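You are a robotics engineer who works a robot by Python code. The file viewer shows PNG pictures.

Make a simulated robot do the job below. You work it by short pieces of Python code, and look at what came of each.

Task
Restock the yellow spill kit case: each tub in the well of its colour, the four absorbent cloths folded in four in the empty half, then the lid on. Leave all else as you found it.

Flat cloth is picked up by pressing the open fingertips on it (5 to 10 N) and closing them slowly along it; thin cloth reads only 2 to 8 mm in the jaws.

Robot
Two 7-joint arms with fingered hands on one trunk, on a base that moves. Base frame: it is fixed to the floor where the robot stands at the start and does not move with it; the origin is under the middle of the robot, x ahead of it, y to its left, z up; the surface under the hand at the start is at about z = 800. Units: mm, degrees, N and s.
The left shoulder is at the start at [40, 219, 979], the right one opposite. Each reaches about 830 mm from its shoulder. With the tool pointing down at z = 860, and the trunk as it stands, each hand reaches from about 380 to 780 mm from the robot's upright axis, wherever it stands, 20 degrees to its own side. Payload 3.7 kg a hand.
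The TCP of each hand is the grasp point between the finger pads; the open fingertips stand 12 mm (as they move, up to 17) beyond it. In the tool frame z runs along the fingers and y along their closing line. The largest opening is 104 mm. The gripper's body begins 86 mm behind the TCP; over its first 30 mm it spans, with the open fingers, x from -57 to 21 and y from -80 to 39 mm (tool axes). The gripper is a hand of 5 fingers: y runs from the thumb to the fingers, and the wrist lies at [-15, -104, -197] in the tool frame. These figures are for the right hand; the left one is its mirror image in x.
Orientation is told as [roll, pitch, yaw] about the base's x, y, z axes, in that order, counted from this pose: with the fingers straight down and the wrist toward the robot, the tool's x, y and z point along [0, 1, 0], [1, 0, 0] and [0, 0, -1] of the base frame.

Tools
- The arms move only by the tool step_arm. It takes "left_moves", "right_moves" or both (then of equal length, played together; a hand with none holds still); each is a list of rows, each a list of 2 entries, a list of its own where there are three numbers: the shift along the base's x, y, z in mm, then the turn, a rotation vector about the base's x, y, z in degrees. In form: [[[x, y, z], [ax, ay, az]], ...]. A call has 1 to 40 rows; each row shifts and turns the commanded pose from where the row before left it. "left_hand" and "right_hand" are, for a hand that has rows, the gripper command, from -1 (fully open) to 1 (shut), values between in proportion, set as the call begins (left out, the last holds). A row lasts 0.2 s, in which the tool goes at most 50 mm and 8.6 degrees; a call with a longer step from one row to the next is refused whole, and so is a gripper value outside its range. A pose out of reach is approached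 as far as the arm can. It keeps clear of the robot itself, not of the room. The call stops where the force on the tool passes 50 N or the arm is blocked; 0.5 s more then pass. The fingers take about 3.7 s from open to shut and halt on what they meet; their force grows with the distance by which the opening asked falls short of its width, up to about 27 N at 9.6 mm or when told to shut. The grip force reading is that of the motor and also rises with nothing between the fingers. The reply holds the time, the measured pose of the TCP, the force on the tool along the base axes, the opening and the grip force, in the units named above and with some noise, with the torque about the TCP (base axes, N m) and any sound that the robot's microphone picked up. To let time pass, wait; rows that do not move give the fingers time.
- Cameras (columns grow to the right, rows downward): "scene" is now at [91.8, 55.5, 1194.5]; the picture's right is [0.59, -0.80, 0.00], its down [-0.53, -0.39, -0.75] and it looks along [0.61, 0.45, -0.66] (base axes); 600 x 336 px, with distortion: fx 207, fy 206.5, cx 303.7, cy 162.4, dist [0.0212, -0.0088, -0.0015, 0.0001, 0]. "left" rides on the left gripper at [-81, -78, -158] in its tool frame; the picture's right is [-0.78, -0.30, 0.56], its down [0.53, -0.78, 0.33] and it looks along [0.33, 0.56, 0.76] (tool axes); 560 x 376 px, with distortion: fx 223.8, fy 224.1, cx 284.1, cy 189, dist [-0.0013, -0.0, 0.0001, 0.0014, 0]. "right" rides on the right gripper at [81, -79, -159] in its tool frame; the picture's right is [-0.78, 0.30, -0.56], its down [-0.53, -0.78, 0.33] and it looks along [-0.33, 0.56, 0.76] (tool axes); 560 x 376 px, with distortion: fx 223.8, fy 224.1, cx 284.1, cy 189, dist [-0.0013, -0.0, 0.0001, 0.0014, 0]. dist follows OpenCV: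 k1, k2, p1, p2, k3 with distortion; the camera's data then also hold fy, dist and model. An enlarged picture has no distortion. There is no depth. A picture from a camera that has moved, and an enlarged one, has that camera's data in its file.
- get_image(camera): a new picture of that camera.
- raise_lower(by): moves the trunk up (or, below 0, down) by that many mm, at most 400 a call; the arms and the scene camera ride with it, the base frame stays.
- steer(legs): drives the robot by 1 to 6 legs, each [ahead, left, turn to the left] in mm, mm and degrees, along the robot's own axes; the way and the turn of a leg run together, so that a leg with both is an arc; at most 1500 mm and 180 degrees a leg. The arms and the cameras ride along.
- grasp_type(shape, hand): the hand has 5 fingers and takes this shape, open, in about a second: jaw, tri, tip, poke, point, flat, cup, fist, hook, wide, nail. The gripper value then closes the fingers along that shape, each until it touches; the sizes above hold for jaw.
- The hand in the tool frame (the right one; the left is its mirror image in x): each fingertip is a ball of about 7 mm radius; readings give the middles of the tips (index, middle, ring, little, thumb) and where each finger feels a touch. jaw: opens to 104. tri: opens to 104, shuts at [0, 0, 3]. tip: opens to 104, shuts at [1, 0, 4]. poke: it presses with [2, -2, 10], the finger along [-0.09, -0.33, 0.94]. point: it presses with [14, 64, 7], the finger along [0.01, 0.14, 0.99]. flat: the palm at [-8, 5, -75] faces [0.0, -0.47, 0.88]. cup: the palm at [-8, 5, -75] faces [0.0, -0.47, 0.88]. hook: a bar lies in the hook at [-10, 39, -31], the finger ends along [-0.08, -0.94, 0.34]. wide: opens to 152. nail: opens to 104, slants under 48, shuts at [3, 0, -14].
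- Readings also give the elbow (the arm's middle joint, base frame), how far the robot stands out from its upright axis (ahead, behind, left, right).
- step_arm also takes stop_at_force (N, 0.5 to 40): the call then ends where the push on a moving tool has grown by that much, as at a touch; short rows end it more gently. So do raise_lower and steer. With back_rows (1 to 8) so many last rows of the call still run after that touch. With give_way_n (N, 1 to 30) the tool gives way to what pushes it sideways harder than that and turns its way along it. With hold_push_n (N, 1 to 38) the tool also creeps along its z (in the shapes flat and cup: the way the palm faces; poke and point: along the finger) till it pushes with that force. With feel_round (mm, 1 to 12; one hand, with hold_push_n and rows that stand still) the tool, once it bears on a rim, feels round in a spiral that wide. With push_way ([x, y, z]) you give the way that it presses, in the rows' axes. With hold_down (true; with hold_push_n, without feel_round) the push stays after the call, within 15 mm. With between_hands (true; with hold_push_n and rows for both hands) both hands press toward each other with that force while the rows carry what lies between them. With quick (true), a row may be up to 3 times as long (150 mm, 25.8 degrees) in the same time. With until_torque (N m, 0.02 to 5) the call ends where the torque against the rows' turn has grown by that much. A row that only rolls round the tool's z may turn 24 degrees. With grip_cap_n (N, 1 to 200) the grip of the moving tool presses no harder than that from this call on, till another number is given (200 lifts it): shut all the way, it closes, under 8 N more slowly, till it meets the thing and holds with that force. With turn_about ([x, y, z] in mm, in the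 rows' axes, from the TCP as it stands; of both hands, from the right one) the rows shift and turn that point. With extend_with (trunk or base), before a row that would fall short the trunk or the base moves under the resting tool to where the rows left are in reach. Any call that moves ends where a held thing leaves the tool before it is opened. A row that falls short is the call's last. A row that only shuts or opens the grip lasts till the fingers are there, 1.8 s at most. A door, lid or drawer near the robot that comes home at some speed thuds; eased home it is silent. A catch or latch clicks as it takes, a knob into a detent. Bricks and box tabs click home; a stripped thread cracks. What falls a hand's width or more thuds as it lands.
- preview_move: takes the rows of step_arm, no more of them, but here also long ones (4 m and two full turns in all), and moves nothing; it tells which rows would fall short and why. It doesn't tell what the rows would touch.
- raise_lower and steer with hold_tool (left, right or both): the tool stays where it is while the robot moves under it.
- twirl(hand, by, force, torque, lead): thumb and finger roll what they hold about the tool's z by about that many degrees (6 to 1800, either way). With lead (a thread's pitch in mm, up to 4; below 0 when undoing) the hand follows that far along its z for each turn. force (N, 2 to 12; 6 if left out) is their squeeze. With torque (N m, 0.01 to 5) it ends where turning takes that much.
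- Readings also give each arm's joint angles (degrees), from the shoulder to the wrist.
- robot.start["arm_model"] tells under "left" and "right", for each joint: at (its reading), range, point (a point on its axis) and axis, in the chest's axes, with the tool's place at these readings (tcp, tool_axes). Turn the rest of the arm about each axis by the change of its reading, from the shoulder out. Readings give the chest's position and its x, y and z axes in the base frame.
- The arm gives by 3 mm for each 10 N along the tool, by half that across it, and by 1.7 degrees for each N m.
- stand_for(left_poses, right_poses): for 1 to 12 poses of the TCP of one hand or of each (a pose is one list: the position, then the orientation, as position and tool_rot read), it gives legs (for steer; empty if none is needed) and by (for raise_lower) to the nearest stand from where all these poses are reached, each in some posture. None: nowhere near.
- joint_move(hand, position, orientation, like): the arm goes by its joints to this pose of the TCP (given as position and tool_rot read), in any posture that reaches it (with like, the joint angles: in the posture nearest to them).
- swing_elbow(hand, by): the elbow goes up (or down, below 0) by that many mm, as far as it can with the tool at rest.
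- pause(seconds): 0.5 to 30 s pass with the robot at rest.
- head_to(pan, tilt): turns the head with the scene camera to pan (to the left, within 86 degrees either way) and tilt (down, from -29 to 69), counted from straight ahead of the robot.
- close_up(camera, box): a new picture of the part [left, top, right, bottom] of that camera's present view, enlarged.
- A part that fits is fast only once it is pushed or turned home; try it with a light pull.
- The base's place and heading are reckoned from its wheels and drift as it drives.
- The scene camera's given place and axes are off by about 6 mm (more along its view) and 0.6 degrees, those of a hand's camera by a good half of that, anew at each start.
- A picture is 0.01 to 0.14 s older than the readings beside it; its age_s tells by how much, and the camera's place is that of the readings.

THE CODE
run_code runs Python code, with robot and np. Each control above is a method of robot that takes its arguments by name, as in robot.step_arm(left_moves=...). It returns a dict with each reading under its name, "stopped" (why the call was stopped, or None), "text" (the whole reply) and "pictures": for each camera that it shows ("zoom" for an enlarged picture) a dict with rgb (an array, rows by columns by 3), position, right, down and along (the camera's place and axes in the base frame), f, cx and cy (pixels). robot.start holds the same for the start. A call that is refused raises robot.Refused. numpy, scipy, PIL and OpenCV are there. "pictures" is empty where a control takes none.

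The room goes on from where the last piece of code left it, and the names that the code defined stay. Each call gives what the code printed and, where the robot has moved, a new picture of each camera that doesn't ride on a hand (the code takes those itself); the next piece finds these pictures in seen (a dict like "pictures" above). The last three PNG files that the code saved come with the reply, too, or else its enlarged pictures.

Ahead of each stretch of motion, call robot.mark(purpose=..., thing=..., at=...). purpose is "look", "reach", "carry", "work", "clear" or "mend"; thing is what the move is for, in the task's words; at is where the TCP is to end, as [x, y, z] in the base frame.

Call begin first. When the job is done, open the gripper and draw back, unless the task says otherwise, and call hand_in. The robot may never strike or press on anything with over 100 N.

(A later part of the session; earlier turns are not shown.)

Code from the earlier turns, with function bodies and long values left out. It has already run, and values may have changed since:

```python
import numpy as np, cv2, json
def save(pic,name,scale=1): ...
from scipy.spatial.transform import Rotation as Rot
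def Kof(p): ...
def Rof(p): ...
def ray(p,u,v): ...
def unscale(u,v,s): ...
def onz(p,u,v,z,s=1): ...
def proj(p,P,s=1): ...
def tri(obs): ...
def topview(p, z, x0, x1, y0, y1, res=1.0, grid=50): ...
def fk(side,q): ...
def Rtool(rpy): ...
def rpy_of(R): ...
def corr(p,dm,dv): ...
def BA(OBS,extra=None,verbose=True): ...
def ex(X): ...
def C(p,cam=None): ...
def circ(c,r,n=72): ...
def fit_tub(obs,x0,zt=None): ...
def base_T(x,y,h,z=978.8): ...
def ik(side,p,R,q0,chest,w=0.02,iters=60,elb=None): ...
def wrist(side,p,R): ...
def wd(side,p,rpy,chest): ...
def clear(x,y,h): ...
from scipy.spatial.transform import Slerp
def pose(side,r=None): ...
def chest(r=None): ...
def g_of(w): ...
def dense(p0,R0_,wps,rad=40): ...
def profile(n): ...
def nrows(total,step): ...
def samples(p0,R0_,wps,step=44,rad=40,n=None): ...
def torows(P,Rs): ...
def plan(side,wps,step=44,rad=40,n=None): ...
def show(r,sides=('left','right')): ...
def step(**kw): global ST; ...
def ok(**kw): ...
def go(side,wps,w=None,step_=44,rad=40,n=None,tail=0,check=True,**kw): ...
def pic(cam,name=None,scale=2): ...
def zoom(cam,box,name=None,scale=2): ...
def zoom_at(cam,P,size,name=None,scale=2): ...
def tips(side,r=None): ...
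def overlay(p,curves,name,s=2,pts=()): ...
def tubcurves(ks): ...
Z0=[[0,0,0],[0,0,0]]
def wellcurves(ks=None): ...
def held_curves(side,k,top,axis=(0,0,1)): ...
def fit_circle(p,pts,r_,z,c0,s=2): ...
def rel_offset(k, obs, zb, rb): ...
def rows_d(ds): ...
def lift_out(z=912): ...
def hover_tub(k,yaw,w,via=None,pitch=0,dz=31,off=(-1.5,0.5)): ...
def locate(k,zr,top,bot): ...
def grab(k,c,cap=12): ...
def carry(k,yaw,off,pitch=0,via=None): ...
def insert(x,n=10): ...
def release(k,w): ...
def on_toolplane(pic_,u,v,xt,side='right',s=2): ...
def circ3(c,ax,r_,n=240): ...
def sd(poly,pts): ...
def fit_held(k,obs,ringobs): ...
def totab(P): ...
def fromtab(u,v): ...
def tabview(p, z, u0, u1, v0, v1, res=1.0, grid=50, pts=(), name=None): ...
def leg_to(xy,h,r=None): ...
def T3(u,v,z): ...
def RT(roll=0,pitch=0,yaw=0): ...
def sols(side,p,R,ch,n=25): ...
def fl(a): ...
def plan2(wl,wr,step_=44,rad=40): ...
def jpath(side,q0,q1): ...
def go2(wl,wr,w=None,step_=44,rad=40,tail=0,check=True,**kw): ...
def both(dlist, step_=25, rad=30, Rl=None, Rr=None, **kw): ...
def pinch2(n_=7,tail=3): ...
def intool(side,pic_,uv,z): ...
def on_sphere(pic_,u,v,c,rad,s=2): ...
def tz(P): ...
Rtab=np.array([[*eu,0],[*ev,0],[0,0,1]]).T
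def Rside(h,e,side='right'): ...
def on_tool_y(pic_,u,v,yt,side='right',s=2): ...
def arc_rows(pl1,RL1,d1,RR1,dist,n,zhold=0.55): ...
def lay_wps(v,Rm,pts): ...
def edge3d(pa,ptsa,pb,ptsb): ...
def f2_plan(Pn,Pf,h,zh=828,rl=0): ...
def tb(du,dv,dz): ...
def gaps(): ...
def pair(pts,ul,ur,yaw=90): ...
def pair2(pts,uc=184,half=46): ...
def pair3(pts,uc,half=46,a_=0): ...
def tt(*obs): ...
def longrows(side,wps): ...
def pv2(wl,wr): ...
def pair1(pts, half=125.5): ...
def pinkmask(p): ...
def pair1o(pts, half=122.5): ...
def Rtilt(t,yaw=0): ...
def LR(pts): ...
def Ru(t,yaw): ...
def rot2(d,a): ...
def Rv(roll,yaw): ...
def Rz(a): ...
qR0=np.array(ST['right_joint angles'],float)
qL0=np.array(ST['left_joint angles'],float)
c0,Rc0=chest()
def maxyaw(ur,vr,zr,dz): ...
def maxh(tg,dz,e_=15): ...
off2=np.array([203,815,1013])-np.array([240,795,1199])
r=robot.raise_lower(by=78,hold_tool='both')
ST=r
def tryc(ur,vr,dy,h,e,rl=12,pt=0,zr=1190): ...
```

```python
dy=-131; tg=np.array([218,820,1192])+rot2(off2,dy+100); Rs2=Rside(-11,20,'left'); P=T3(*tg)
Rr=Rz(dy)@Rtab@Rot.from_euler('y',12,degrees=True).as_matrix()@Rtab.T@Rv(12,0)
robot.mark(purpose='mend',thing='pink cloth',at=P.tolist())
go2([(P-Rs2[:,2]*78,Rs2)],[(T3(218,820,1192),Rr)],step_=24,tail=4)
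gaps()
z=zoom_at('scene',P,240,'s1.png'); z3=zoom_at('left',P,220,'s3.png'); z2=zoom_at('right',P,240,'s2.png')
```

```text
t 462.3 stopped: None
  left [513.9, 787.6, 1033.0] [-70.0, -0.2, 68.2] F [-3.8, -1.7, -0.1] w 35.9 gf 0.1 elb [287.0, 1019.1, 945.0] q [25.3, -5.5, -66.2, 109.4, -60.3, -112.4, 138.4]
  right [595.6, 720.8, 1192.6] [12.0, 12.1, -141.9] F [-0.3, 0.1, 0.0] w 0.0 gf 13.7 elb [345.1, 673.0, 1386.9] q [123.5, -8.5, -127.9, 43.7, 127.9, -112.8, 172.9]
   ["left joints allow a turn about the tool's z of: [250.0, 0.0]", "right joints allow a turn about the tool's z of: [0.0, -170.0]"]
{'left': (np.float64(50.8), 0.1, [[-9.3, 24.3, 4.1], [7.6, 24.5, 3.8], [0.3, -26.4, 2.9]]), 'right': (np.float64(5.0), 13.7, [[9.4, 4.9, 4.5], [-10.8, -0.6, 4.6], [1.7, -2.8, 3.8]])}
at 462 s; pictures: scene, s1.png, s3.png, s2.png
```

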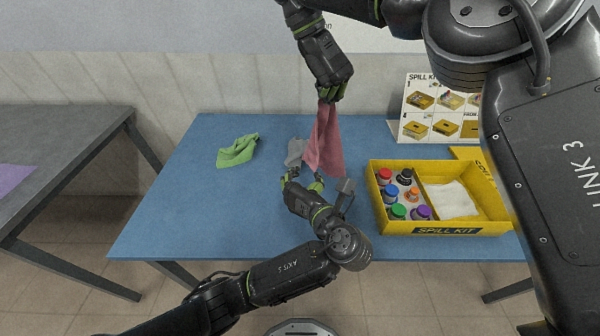

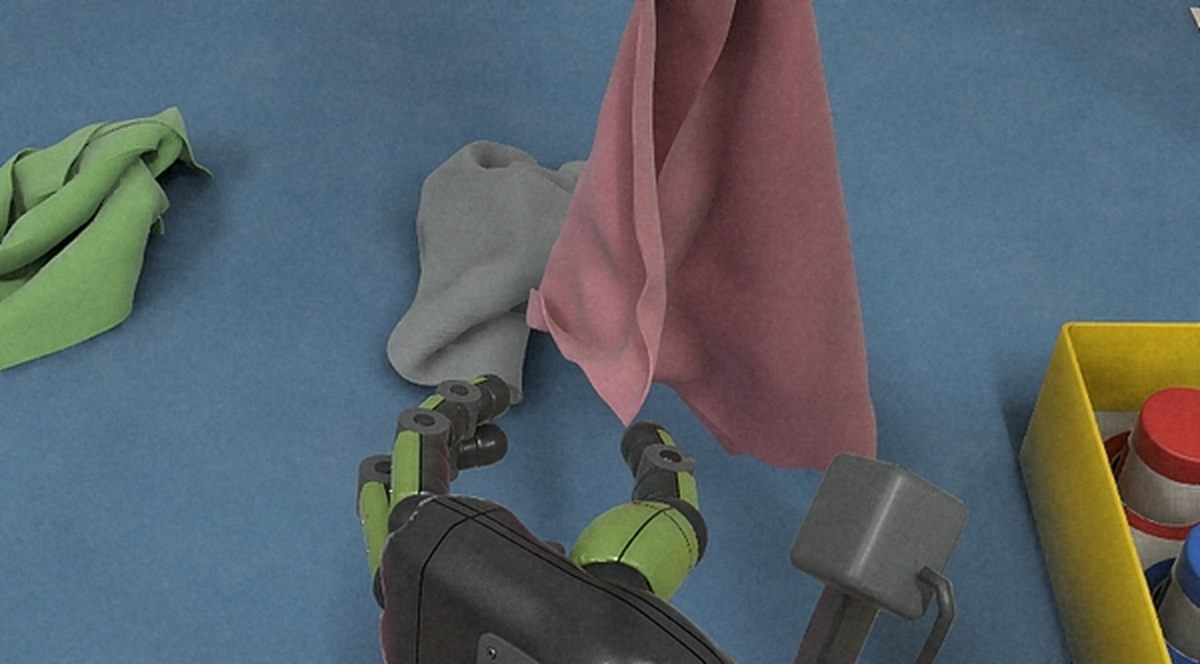

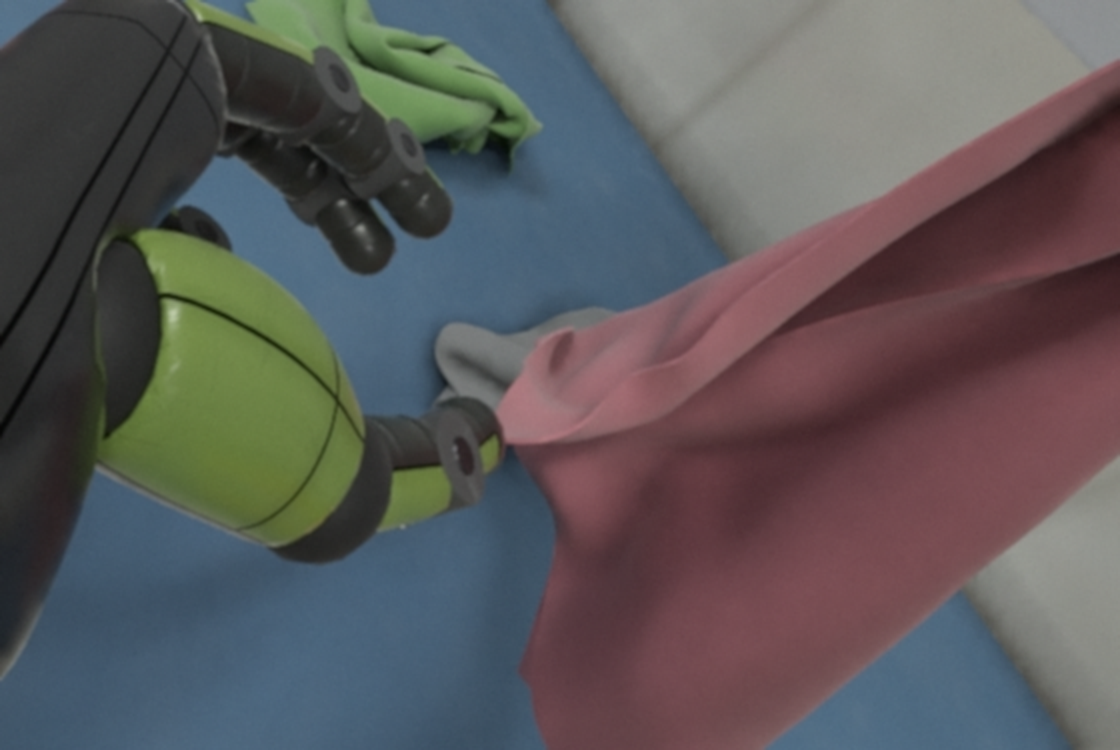

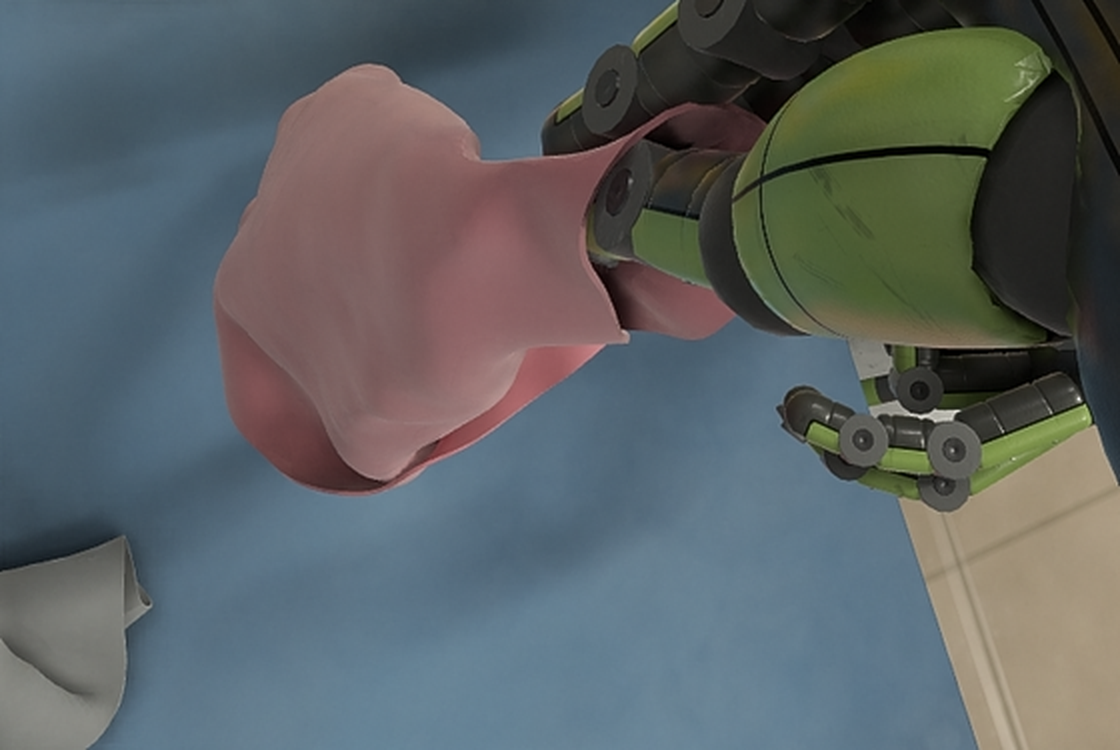

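```python
def e3t(side,pa,A,pb,B):
    p,R=pose(side)
    for X,e in edge3d(pa,A,pb,B): print(X,e,'tool',(R.T@(T3(*X)-p)).round())
e3t('left',z,[(628,426),(650,385),(648,330),(640,300),(650,270),(640,200)],z3,[(470,446),(505,445),(550,440),(590,418),(625,378),(680,358),(725,305),(800,255),(900,185)])
print('bottom'); e3t('left',z,[(605,400),(580,368),(555,340)],z2,[(625,335),(600,352),(540,395),(480,440),(430,465),(375,492)])
```

```text
[ 156.  848. 1001.] 0.2 tool [ 18. -16.  43.]
[ 162.  841. 1015.] 0.0 tool [  3. -21.  45.]
[ 179.  841. 1025.] 0.0 tool [-13. -18.  58.]
[ 186.  844. 1032.] 0.0 tool [-21. -14.  61.]
[ 187.  841. 1046.] 0.0 tool [-35. -17.  58.]
[ 193.  846. 1072.] 0.0 tool [-61. -10.  54.]
bottom
[177. 855. 990.] 0.0 tool [22. -5. 65.]
[202. 863. 981.] 0.0 tool [23.  8. 90.]
[230. 872. 967.] 0.0 tool [ 27.  22. 119.]
at 462 s; pictures: none, as the robot has not moved
```

```python
p,R=pose('left'); P=p+R@np.array([1,-7,70])
go('left',[(p+R@np.array([1,-12,35]),None),(p+R@np.array([1,-11,55]),None),(P,None)],step_=18,rad=12,tail=1)
z2=zoom_at('left',P,130,'s2.png')
step(left_moves=[Z0]*3,left_hand=1,grip_cap_n=14); gaps()
z=zoom_at('scene',P,170,'s1.png'); z3=zoom_at('left',P,130,'s3.png')
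```

```text
t 464.1 stopped: None
  left [571.7, 757.0, 1008.0] [-70.2, 0.1, 68.5] F [-4.1, -1.7, 0.3] w 35.9 gf 0.0 elb [358.1, 1014.9, 992.0] q [41.1, -3.4, -73.1, 94.4, -39.9, -113.8, 156.1]
   ["left joints allow a turn about the tool's z of: [270.0, -30.0]"]
t 467.0 stopped: None
  left [571.6, 756.9, 1008.1] [-70.2, 0.1, 68.4] F [-4.0, -1.7, 0.2] w 0.0 gf 14.5 elb [358.1, 1014.9, 992.0] q [41.1, -3.4, -73.1, 94.4, -39.9, -113.7, 156.0]
   ["left joints allow a turn about the tool's z of: [270.0, -30.0]"]
{'left': (np.float64(9.7), 14.5, [[-11.8, 0.7, 3.1], [8.3, 4.9, 4.8], [1.1, -6.9, 3.8]]), 'right': (np.float64(5.0), 14.2, [[9.4, 4.9, 4.5], [-10.8, -0.6, 4.6], [1.7, -2.8, 3.8]])}
at 467 s; pictures: scene, s2.png, s1.png, s3.png
```

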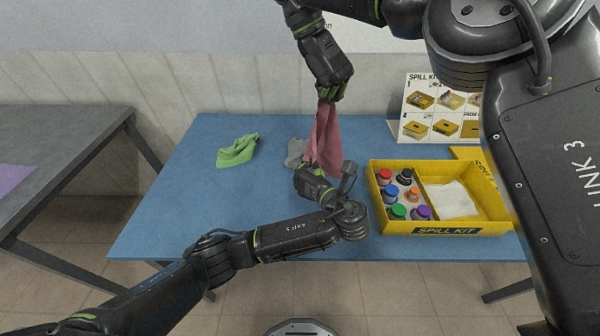

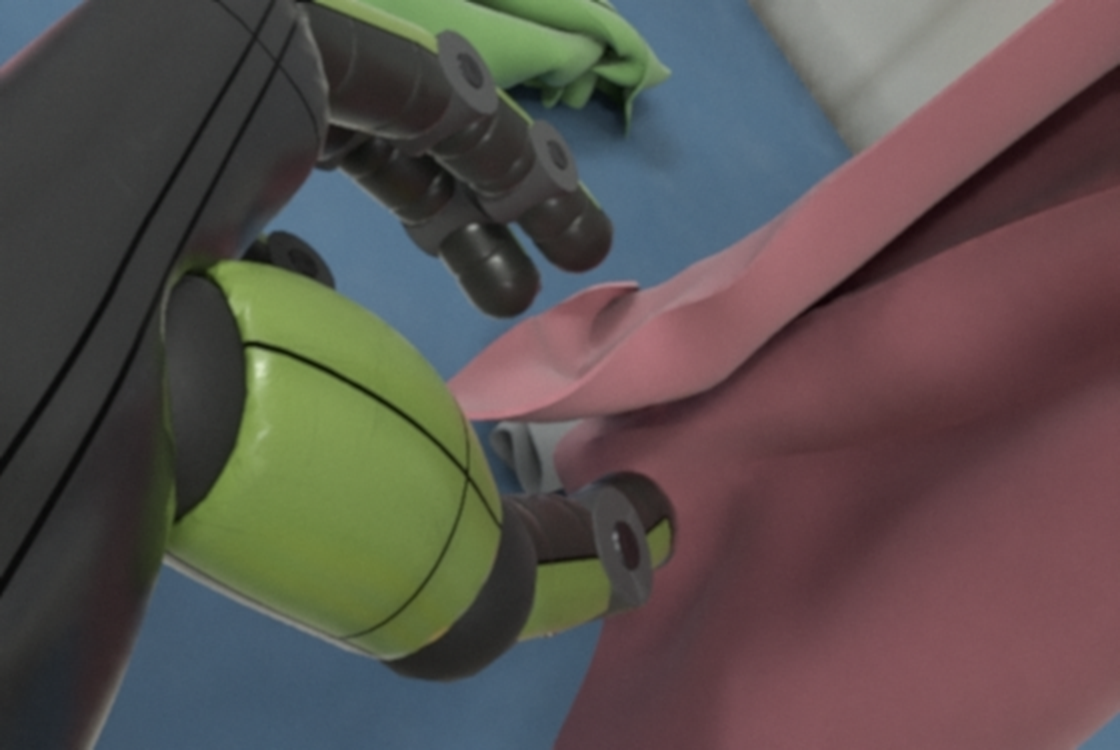

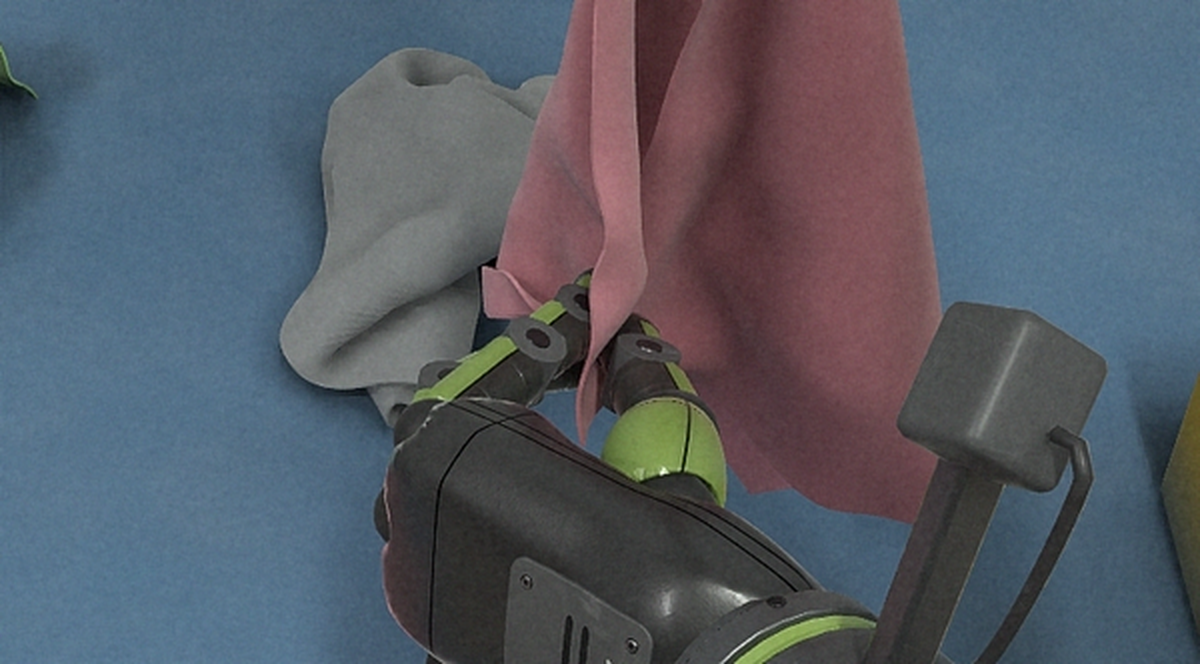

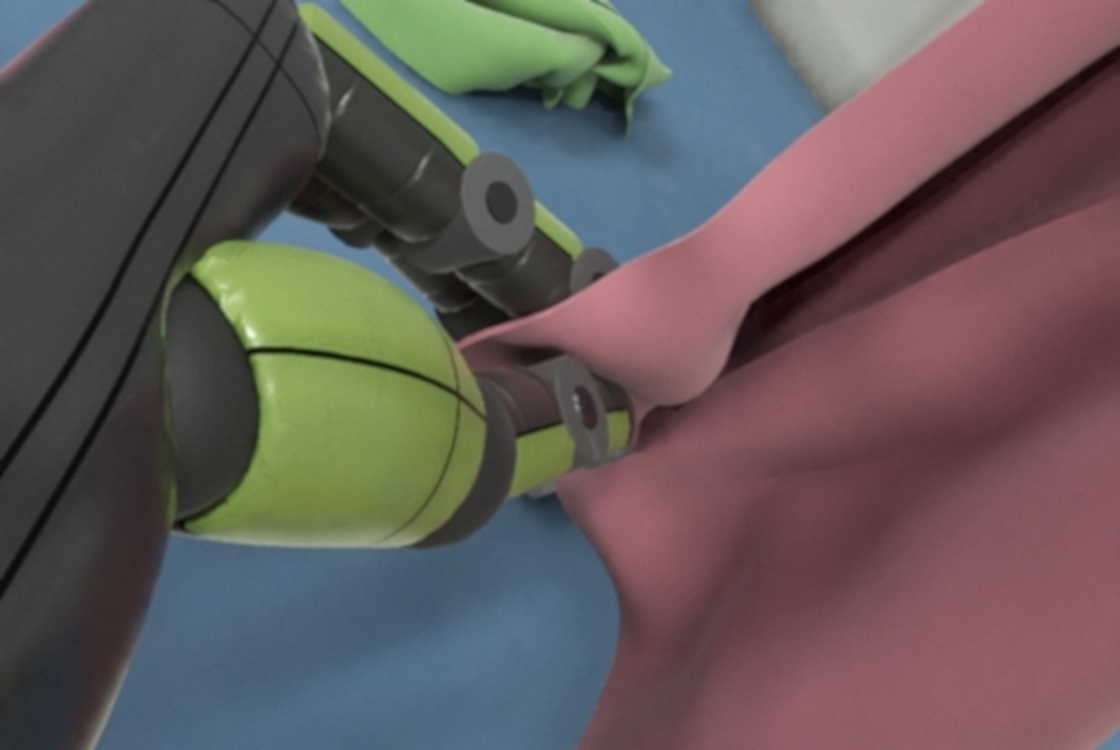

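```python
def arc2(top,p1,Rtop1,d1,Roth1,dist,n,zhold=0.55,slack=14):
    oth='left' if top=='right' else 'right'
    pt,Rt=pose(top); po,Ro=pose(oth); d0=po-pt; L0=np.linalg.norm(d0); d0/=L0; d1=np.array(d1)/np.linalg.norm(d1)
    s=profile(n); ang=np.arccos(d0@d1); D=(np.sin((1-s)*ang)[:,None]*d0+np.sin(s*ang)[:,None]*d1)/np.sin(ang)
    Ls=L0+(dist-L0)*s**1.5-slack*np.sin(np.pi*s)*0.5
    PT=pt+(p1-pt)*s[:,None]; sz=np.clip((s-zhold)/(1-zhold),0,1); PT[:,2]=pt[2]+(p1[2]-pt[2])*(sz*sz*(3-2*sz)*0.6+0.4*s)
    PO=PT+D*Ls[:,None]
    f=lambda a,b:Slerp([0,1],Rot.from_matrix([a,b]))(np.clip(s,0,1))
    return {top+'_moves':torows(PT,f(Rt,Rtop1)),oth+'_moves':torows(PO,f(Ro,Roth1))}
a=arc2('right',T3(150,765,1105),RT(0,0,4),tb(0,1,0),RT(0,0,-4),232,22)
print(max(np.linalg.norm(r[1]) for r in a['left_moves']),max(np.linalg.norm(r[1]) for r in a['right_moves']))
for k in a: a[k]+=[Z0]*3
robot.mark(purpose='work',thing='pink cloth',at=T3(150,765,1105).tolist())
if ok(**a):
    step(**a); gaps()
    z=zoom_at('scene',T3(150,885,985),420,'s1.png'); z2=pic('right','s2.png'); z3=pic('left','s3.png')
```

```text
5.077928711590976 6.643496820199434
t 472.2 stopped: None
  left [562.6, 908.1, 1104.7] [-0.1, 0.2, -14.8] F [-0.4, -0.1, -0.7] w 0.0 gf 13.7 elb [447.9, 1208.9, 1167.0] q [75.0, 35.4, -56.0, 118.7, 53.8, -104.3, 62.7]
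  right [519.4, 679.9, 1105.0] [0.1, 0.2, -6.8] F [-0.1, 0.5, 0.2] w 0.0 gf 13.9 elb [248.0, 442.0, 1368.8] q [125.4, 38.4, -116.3, 118.0, 75.7, -63.9, 79.2]
   ["left joints allow a turn about the tool's z of: [210.0, -140.0]", "right joints allow a turn about the tool's z of: [140.0, -210.0]"]
{'left': (np.float64(8.3), 13.7, [[-8.7, 0.7, 4.3], [8.3, 4.9, 4.8], [2.2, -5.5, 3.7]]), 'right': (np.float64(5.0), 13.9, [[8.9, 4.4, 5.2], [-10.8, 0.6, 4.6], [-0.1, -2.5, 4.0]])}
at 474 s; pictures: scene, s1.png, s2.png, s3.png
```

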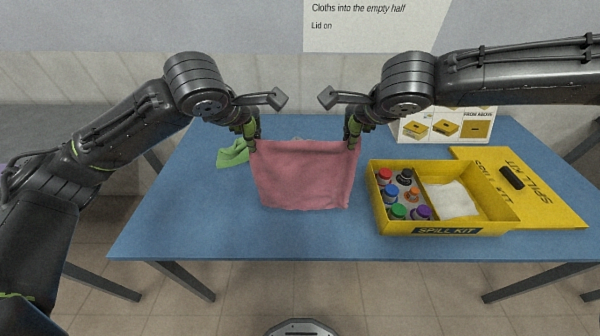

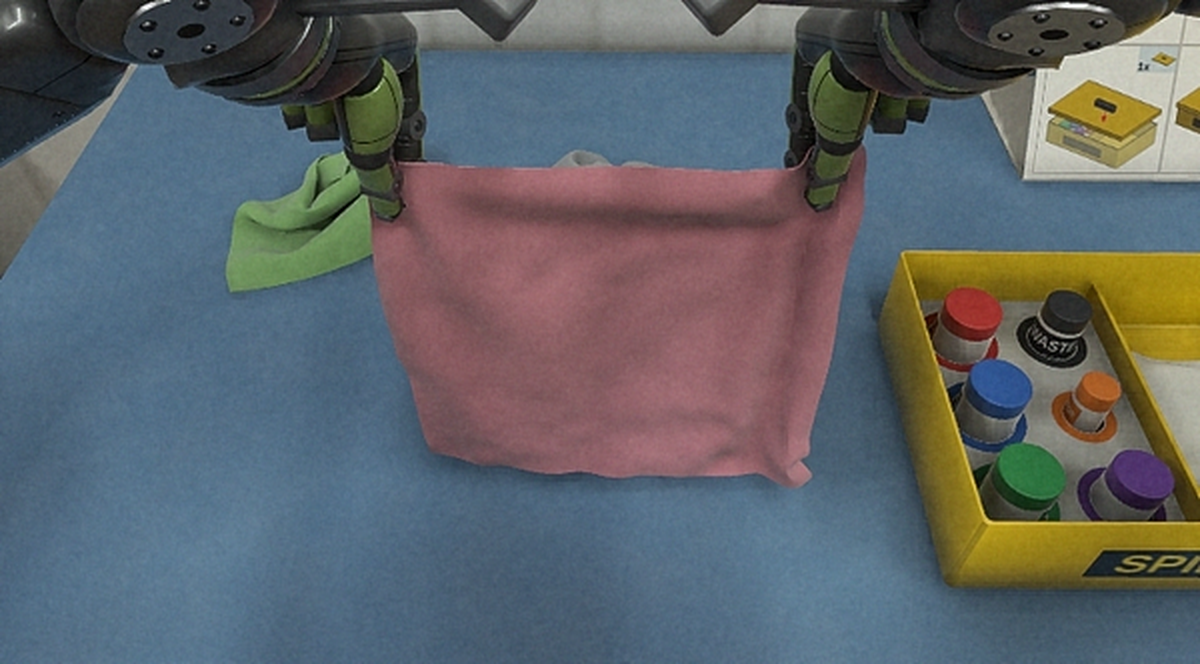

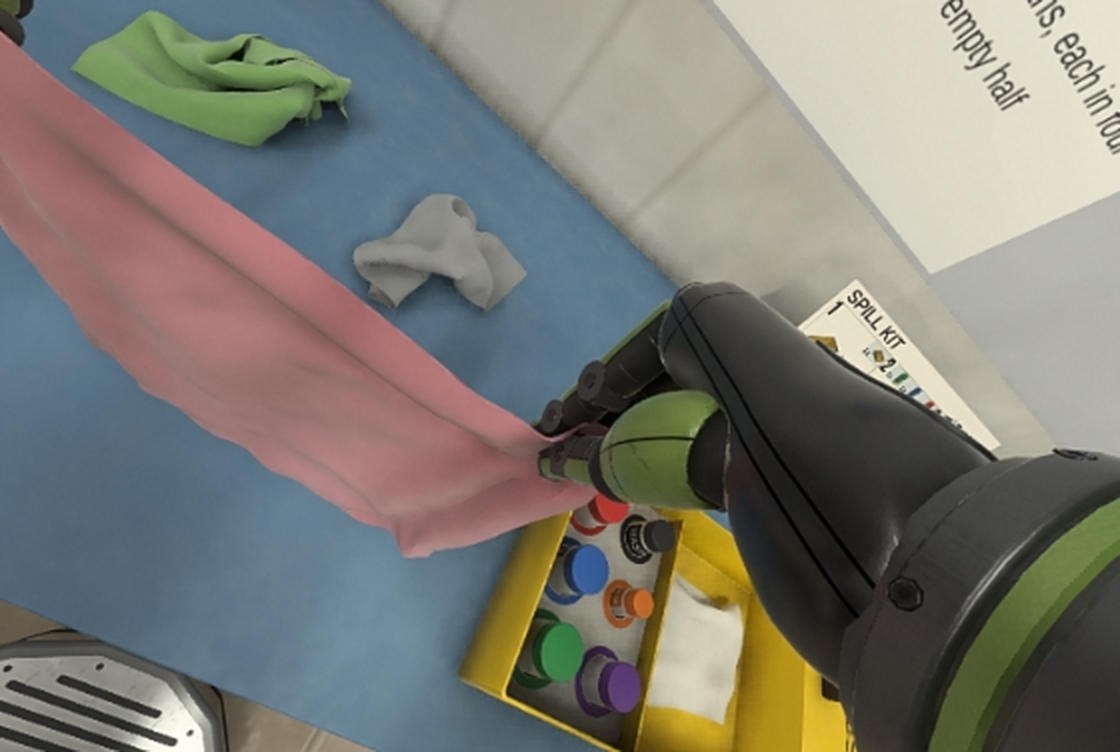

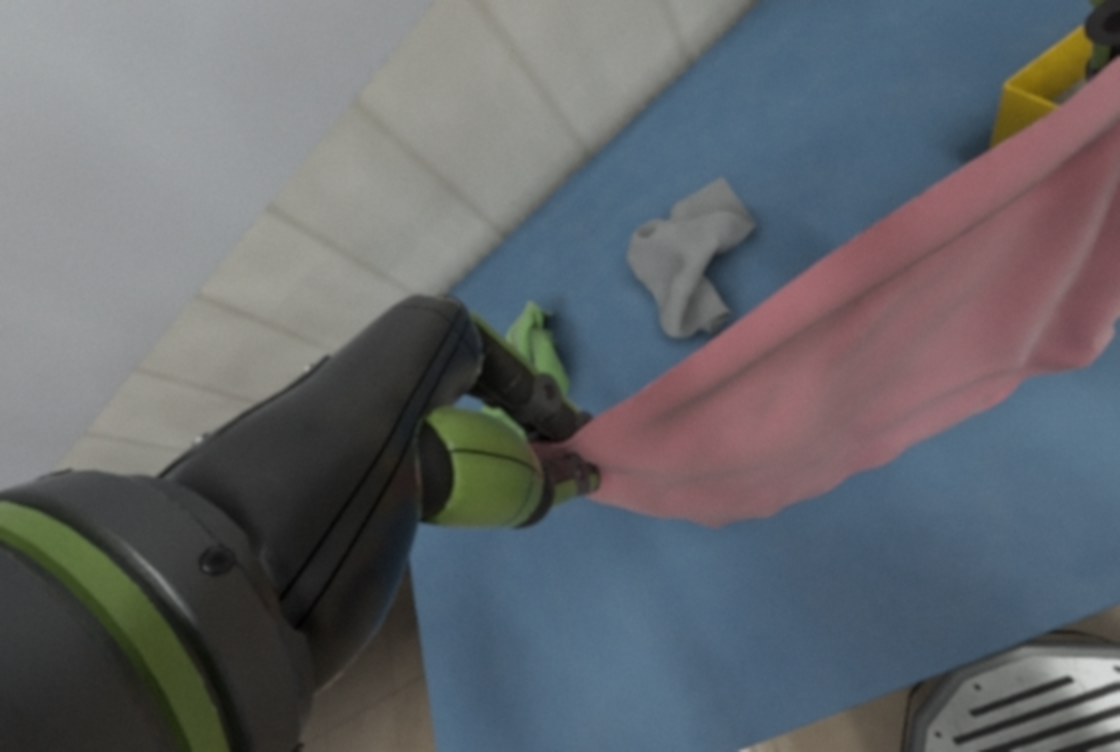

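```python
z=zoom_at('scene',T3(150,885,960),330,'s1.png'); z2=zoom_at('right',T3(150,900,860),380,'s2.png'); z3=zoom_at('left',T3(150,940,880),300,'s3.png')
```

```text
at 474 s; pictures: s1.png, s2.png, s3.png
```

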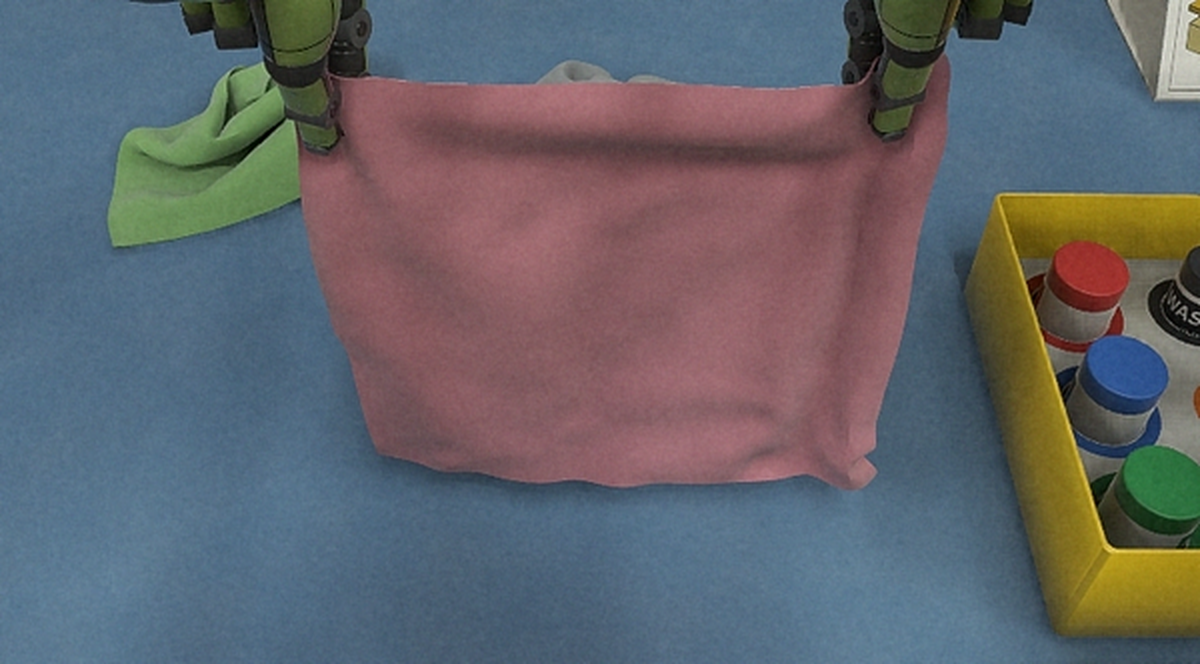

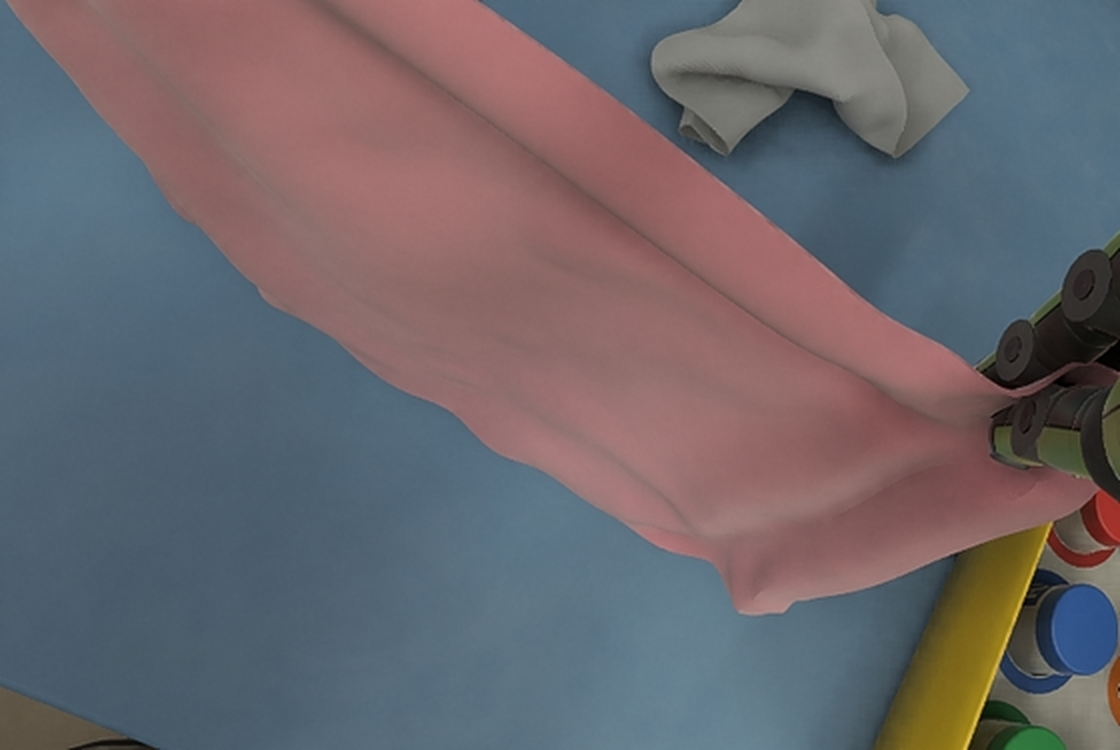

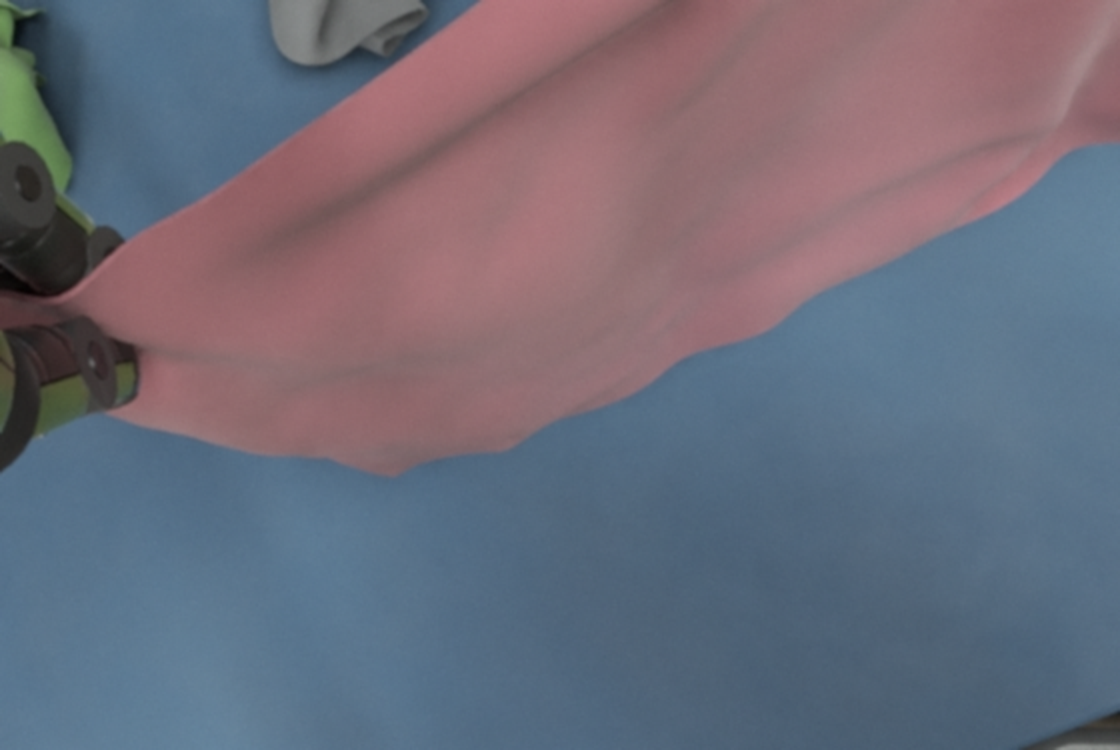

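```python
tt((z,378,451),(z3,395,476),(z2,186,220)); tt((z,445,472),(z3,510,450),(z2,265,302)); tt((z,862,488),(z2,745,611)); tt((z,620,486),(z3,765,332),(z2,495,452))
```

```text
[ 153. 1013.  848.] [2.7, 3.9, 2.2] in right tool [247.  21. 257.]
[142. 973. 845.] [1.2, 1.9, 1.7] in right tool [207.   6. 260.]
[123. 745. 858.] [2.4, 2.4] in right tool [-18. -28. 247.]
[136. 875. 838.] [1.0, 2.3, 2.4] in right tool [110.  -6. 268.]
at 474 s; pictures: none, as the robot has not moved
```

```python
def LRy(pts,ty=3):
    return [(T3(*l),Rtilt(t,-ty)) for l,r,t in pts],[(T3(*r),Rtilt(t,ty)) for l,r,t in pts]
H=119
pts=[((u,885+H,zz),(u,885-H,zz),t) for u,zz,t in [(100,1085,0),(100,1058,0),(128,1018,0),(185,960,0),(255,908,0),(322,876,0)]]
wl,wr=LRy(pts)
robot.mark(purpose='work',thing='pink cloth',at=wr[-1][0].tolist())
go2(wl,wr,step_=24,rad=25,tail=2); gaps()
z=zoom_at('scene',T3(200,885,820),380,'s1.png')
im=tabview(C(z),799,40,330,700,1070,0.45,20,name='s2.png')
z2=zoom_at('right',T3(260,790,830),260,'s3.png')
```

```text
t 478.3 stopped: None
  left [731.9, 882.2, 875.6] [0.4, 0.0, -14.0] F [-0.4, -0.3, -0.5] w 0.0 gf 14.4 elb [445.0, 1148.0, 1101.1] q [64.2, 23.6, -73.5, 69.3, 38.9, -59.8, 48.4]
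  right [688.0, 648.5, 876.2] [-0.3, 0.1, -7.9] F [-0.3, 0.2, 0.2] w 0.0 gf 14.3 elb [354.2, 520.0, 1214.0] q [89.8, 18.7, -121.5, 67.6, 62.7, -39.1, 68.9]
   ["left joints allow a turn about the tool's z of: [70.0, -70.0]", "right joints allow a turn about the tool's z of: [70.0, -20.0]"]
{'left': (np.float64(8.3), 14.4, [[-8.7, 0.7, 4.3], [8.3, 4.9, 4.8], [2.2, -5.5, 3.7]]), 'right': (np.float64(5.0), 14.3, [[8.9, 4.4, 5.2], [-10.8, 0.6, 4.6], [-0.1, -2.5, 4.0]])}
at 479 s; pictures: scene, s1.png, s2.png, s3.png
```

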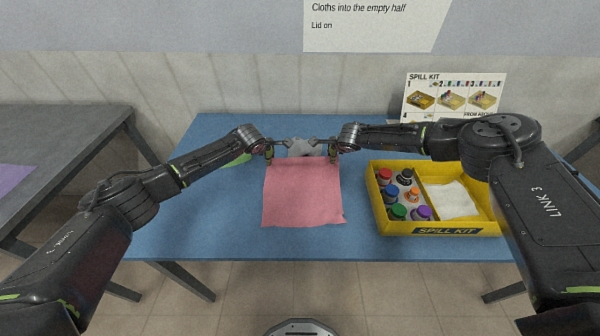

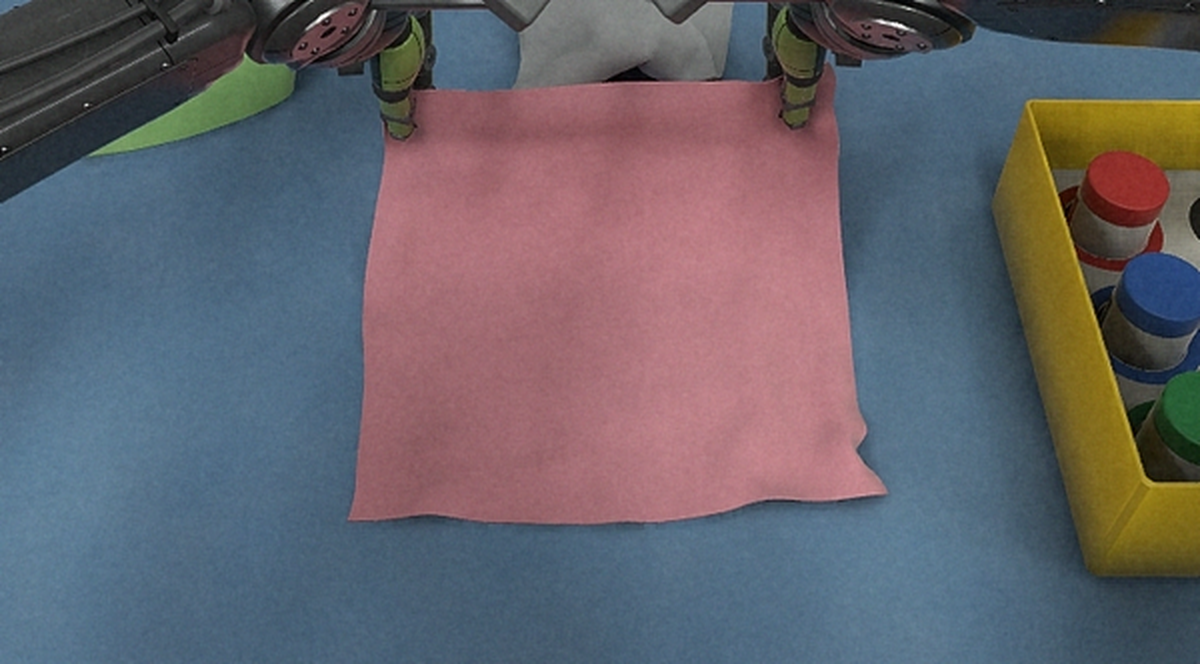

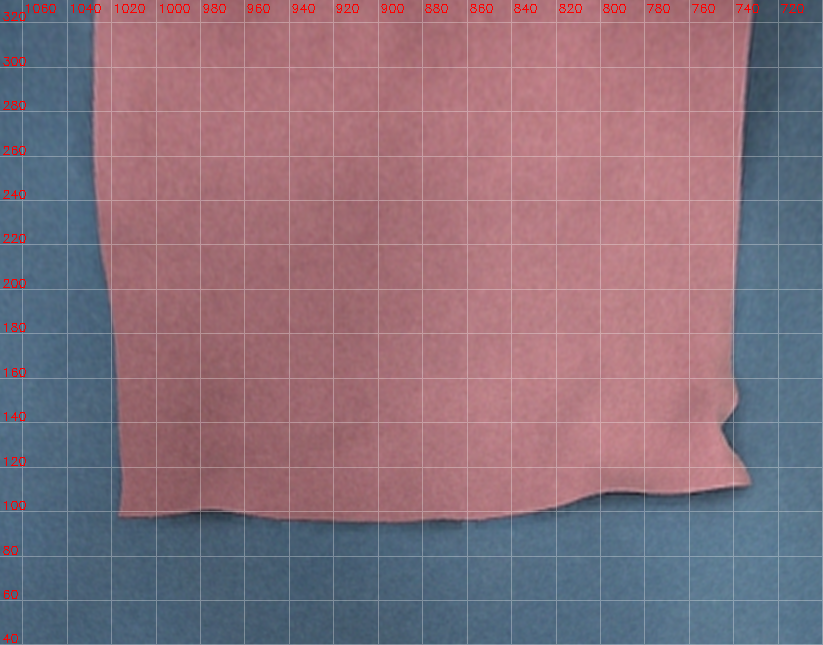

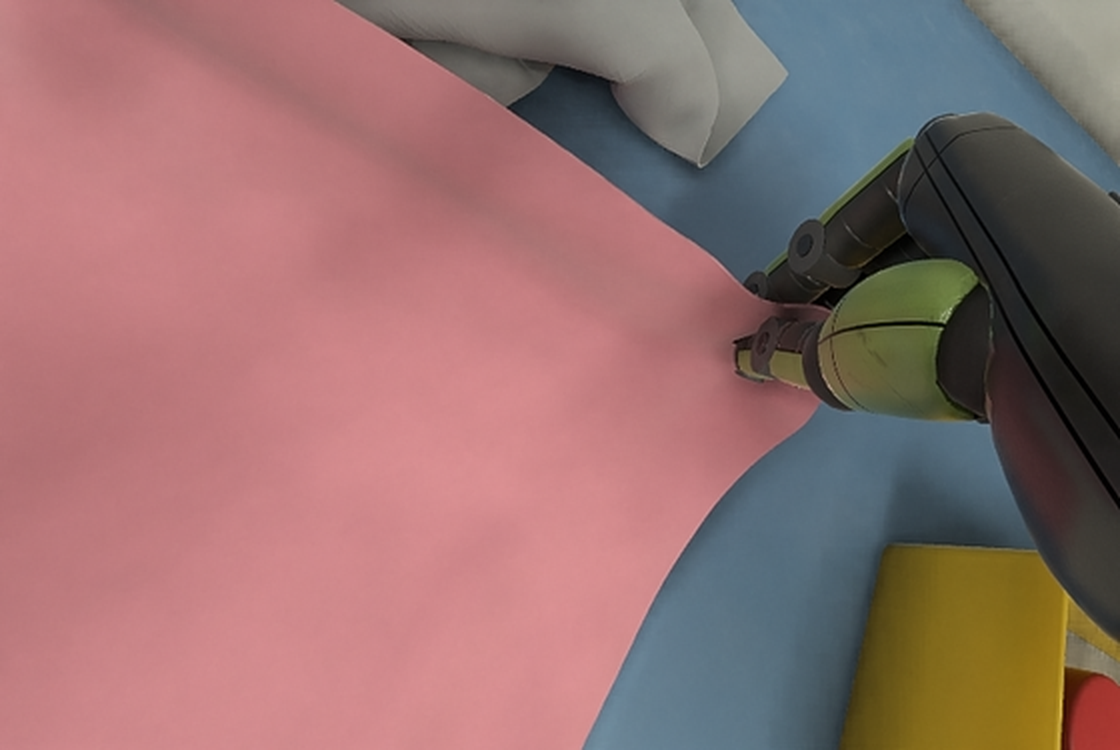

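```python
pts=[((u,1003,zz),(u+du,764,zz),t) for u,du,zz,t in [(283,2,899,-4),(232,4,906,-12),(178,6,888,-22),(141,8,855,-30),(128,9,826,-32)]]
wl,wr=LRy(pts)
robot.mark(purpose='work',thing='pink cloth',at=wr[-1][0].tolist())
go2(wl,wr,step_=22,rad=25,tail=1); gaps()
z=zoom_at('scene',T3(170,885,820),340,'s1.png')
z2=zoom_at('right',T3(150,790,820),220,'s2.png'); z3=zoom_at('left',T3(140,985,820),220,'s3.png')
```

```text
t 482.2 stopped: None
  left [541.3, 917.8, 826.3] [1.5, -31.7, -14.0] F [-1.8, -2.1, 0.0] w 0.0 gf 13.7 elb [333.1, 1257.1, 1015.0] q [33.2, 41.2, -85.0, 113.9, -34.0, -72.2, 94.6]
  right [506.3, 681.1, 826.7] [-1.9, -31.7, -7.4] F [0.2, 1.4, 0.1] w 0.0 gf 13.8 elb [279.1, 455.9, 1105.0] q [66.1, 33.9, -124.0, 112.1, -21.8, -82.8, 119.2]
   ["left joints allow a turn about the tool's z of: [110.0, -120.0]", "right joints allow a turn about the tool's z of: [120.0, -100.0]"]
{'left': (np.float64(8.3), 13.7, [[-8.7, 0.7, 4.3], [8.3, 4.9, 4.8], [1.9, -5.5, 3.2]]), 'right': (np.float64(5.2), 13.8, [[12.2, 2.7, 4.2], [-10.8, 0.6, 4.6], [1.1, -3.5, 3.9]])}
at 482 s; pictures: scene, s1.png, s2.png, s3.png
```

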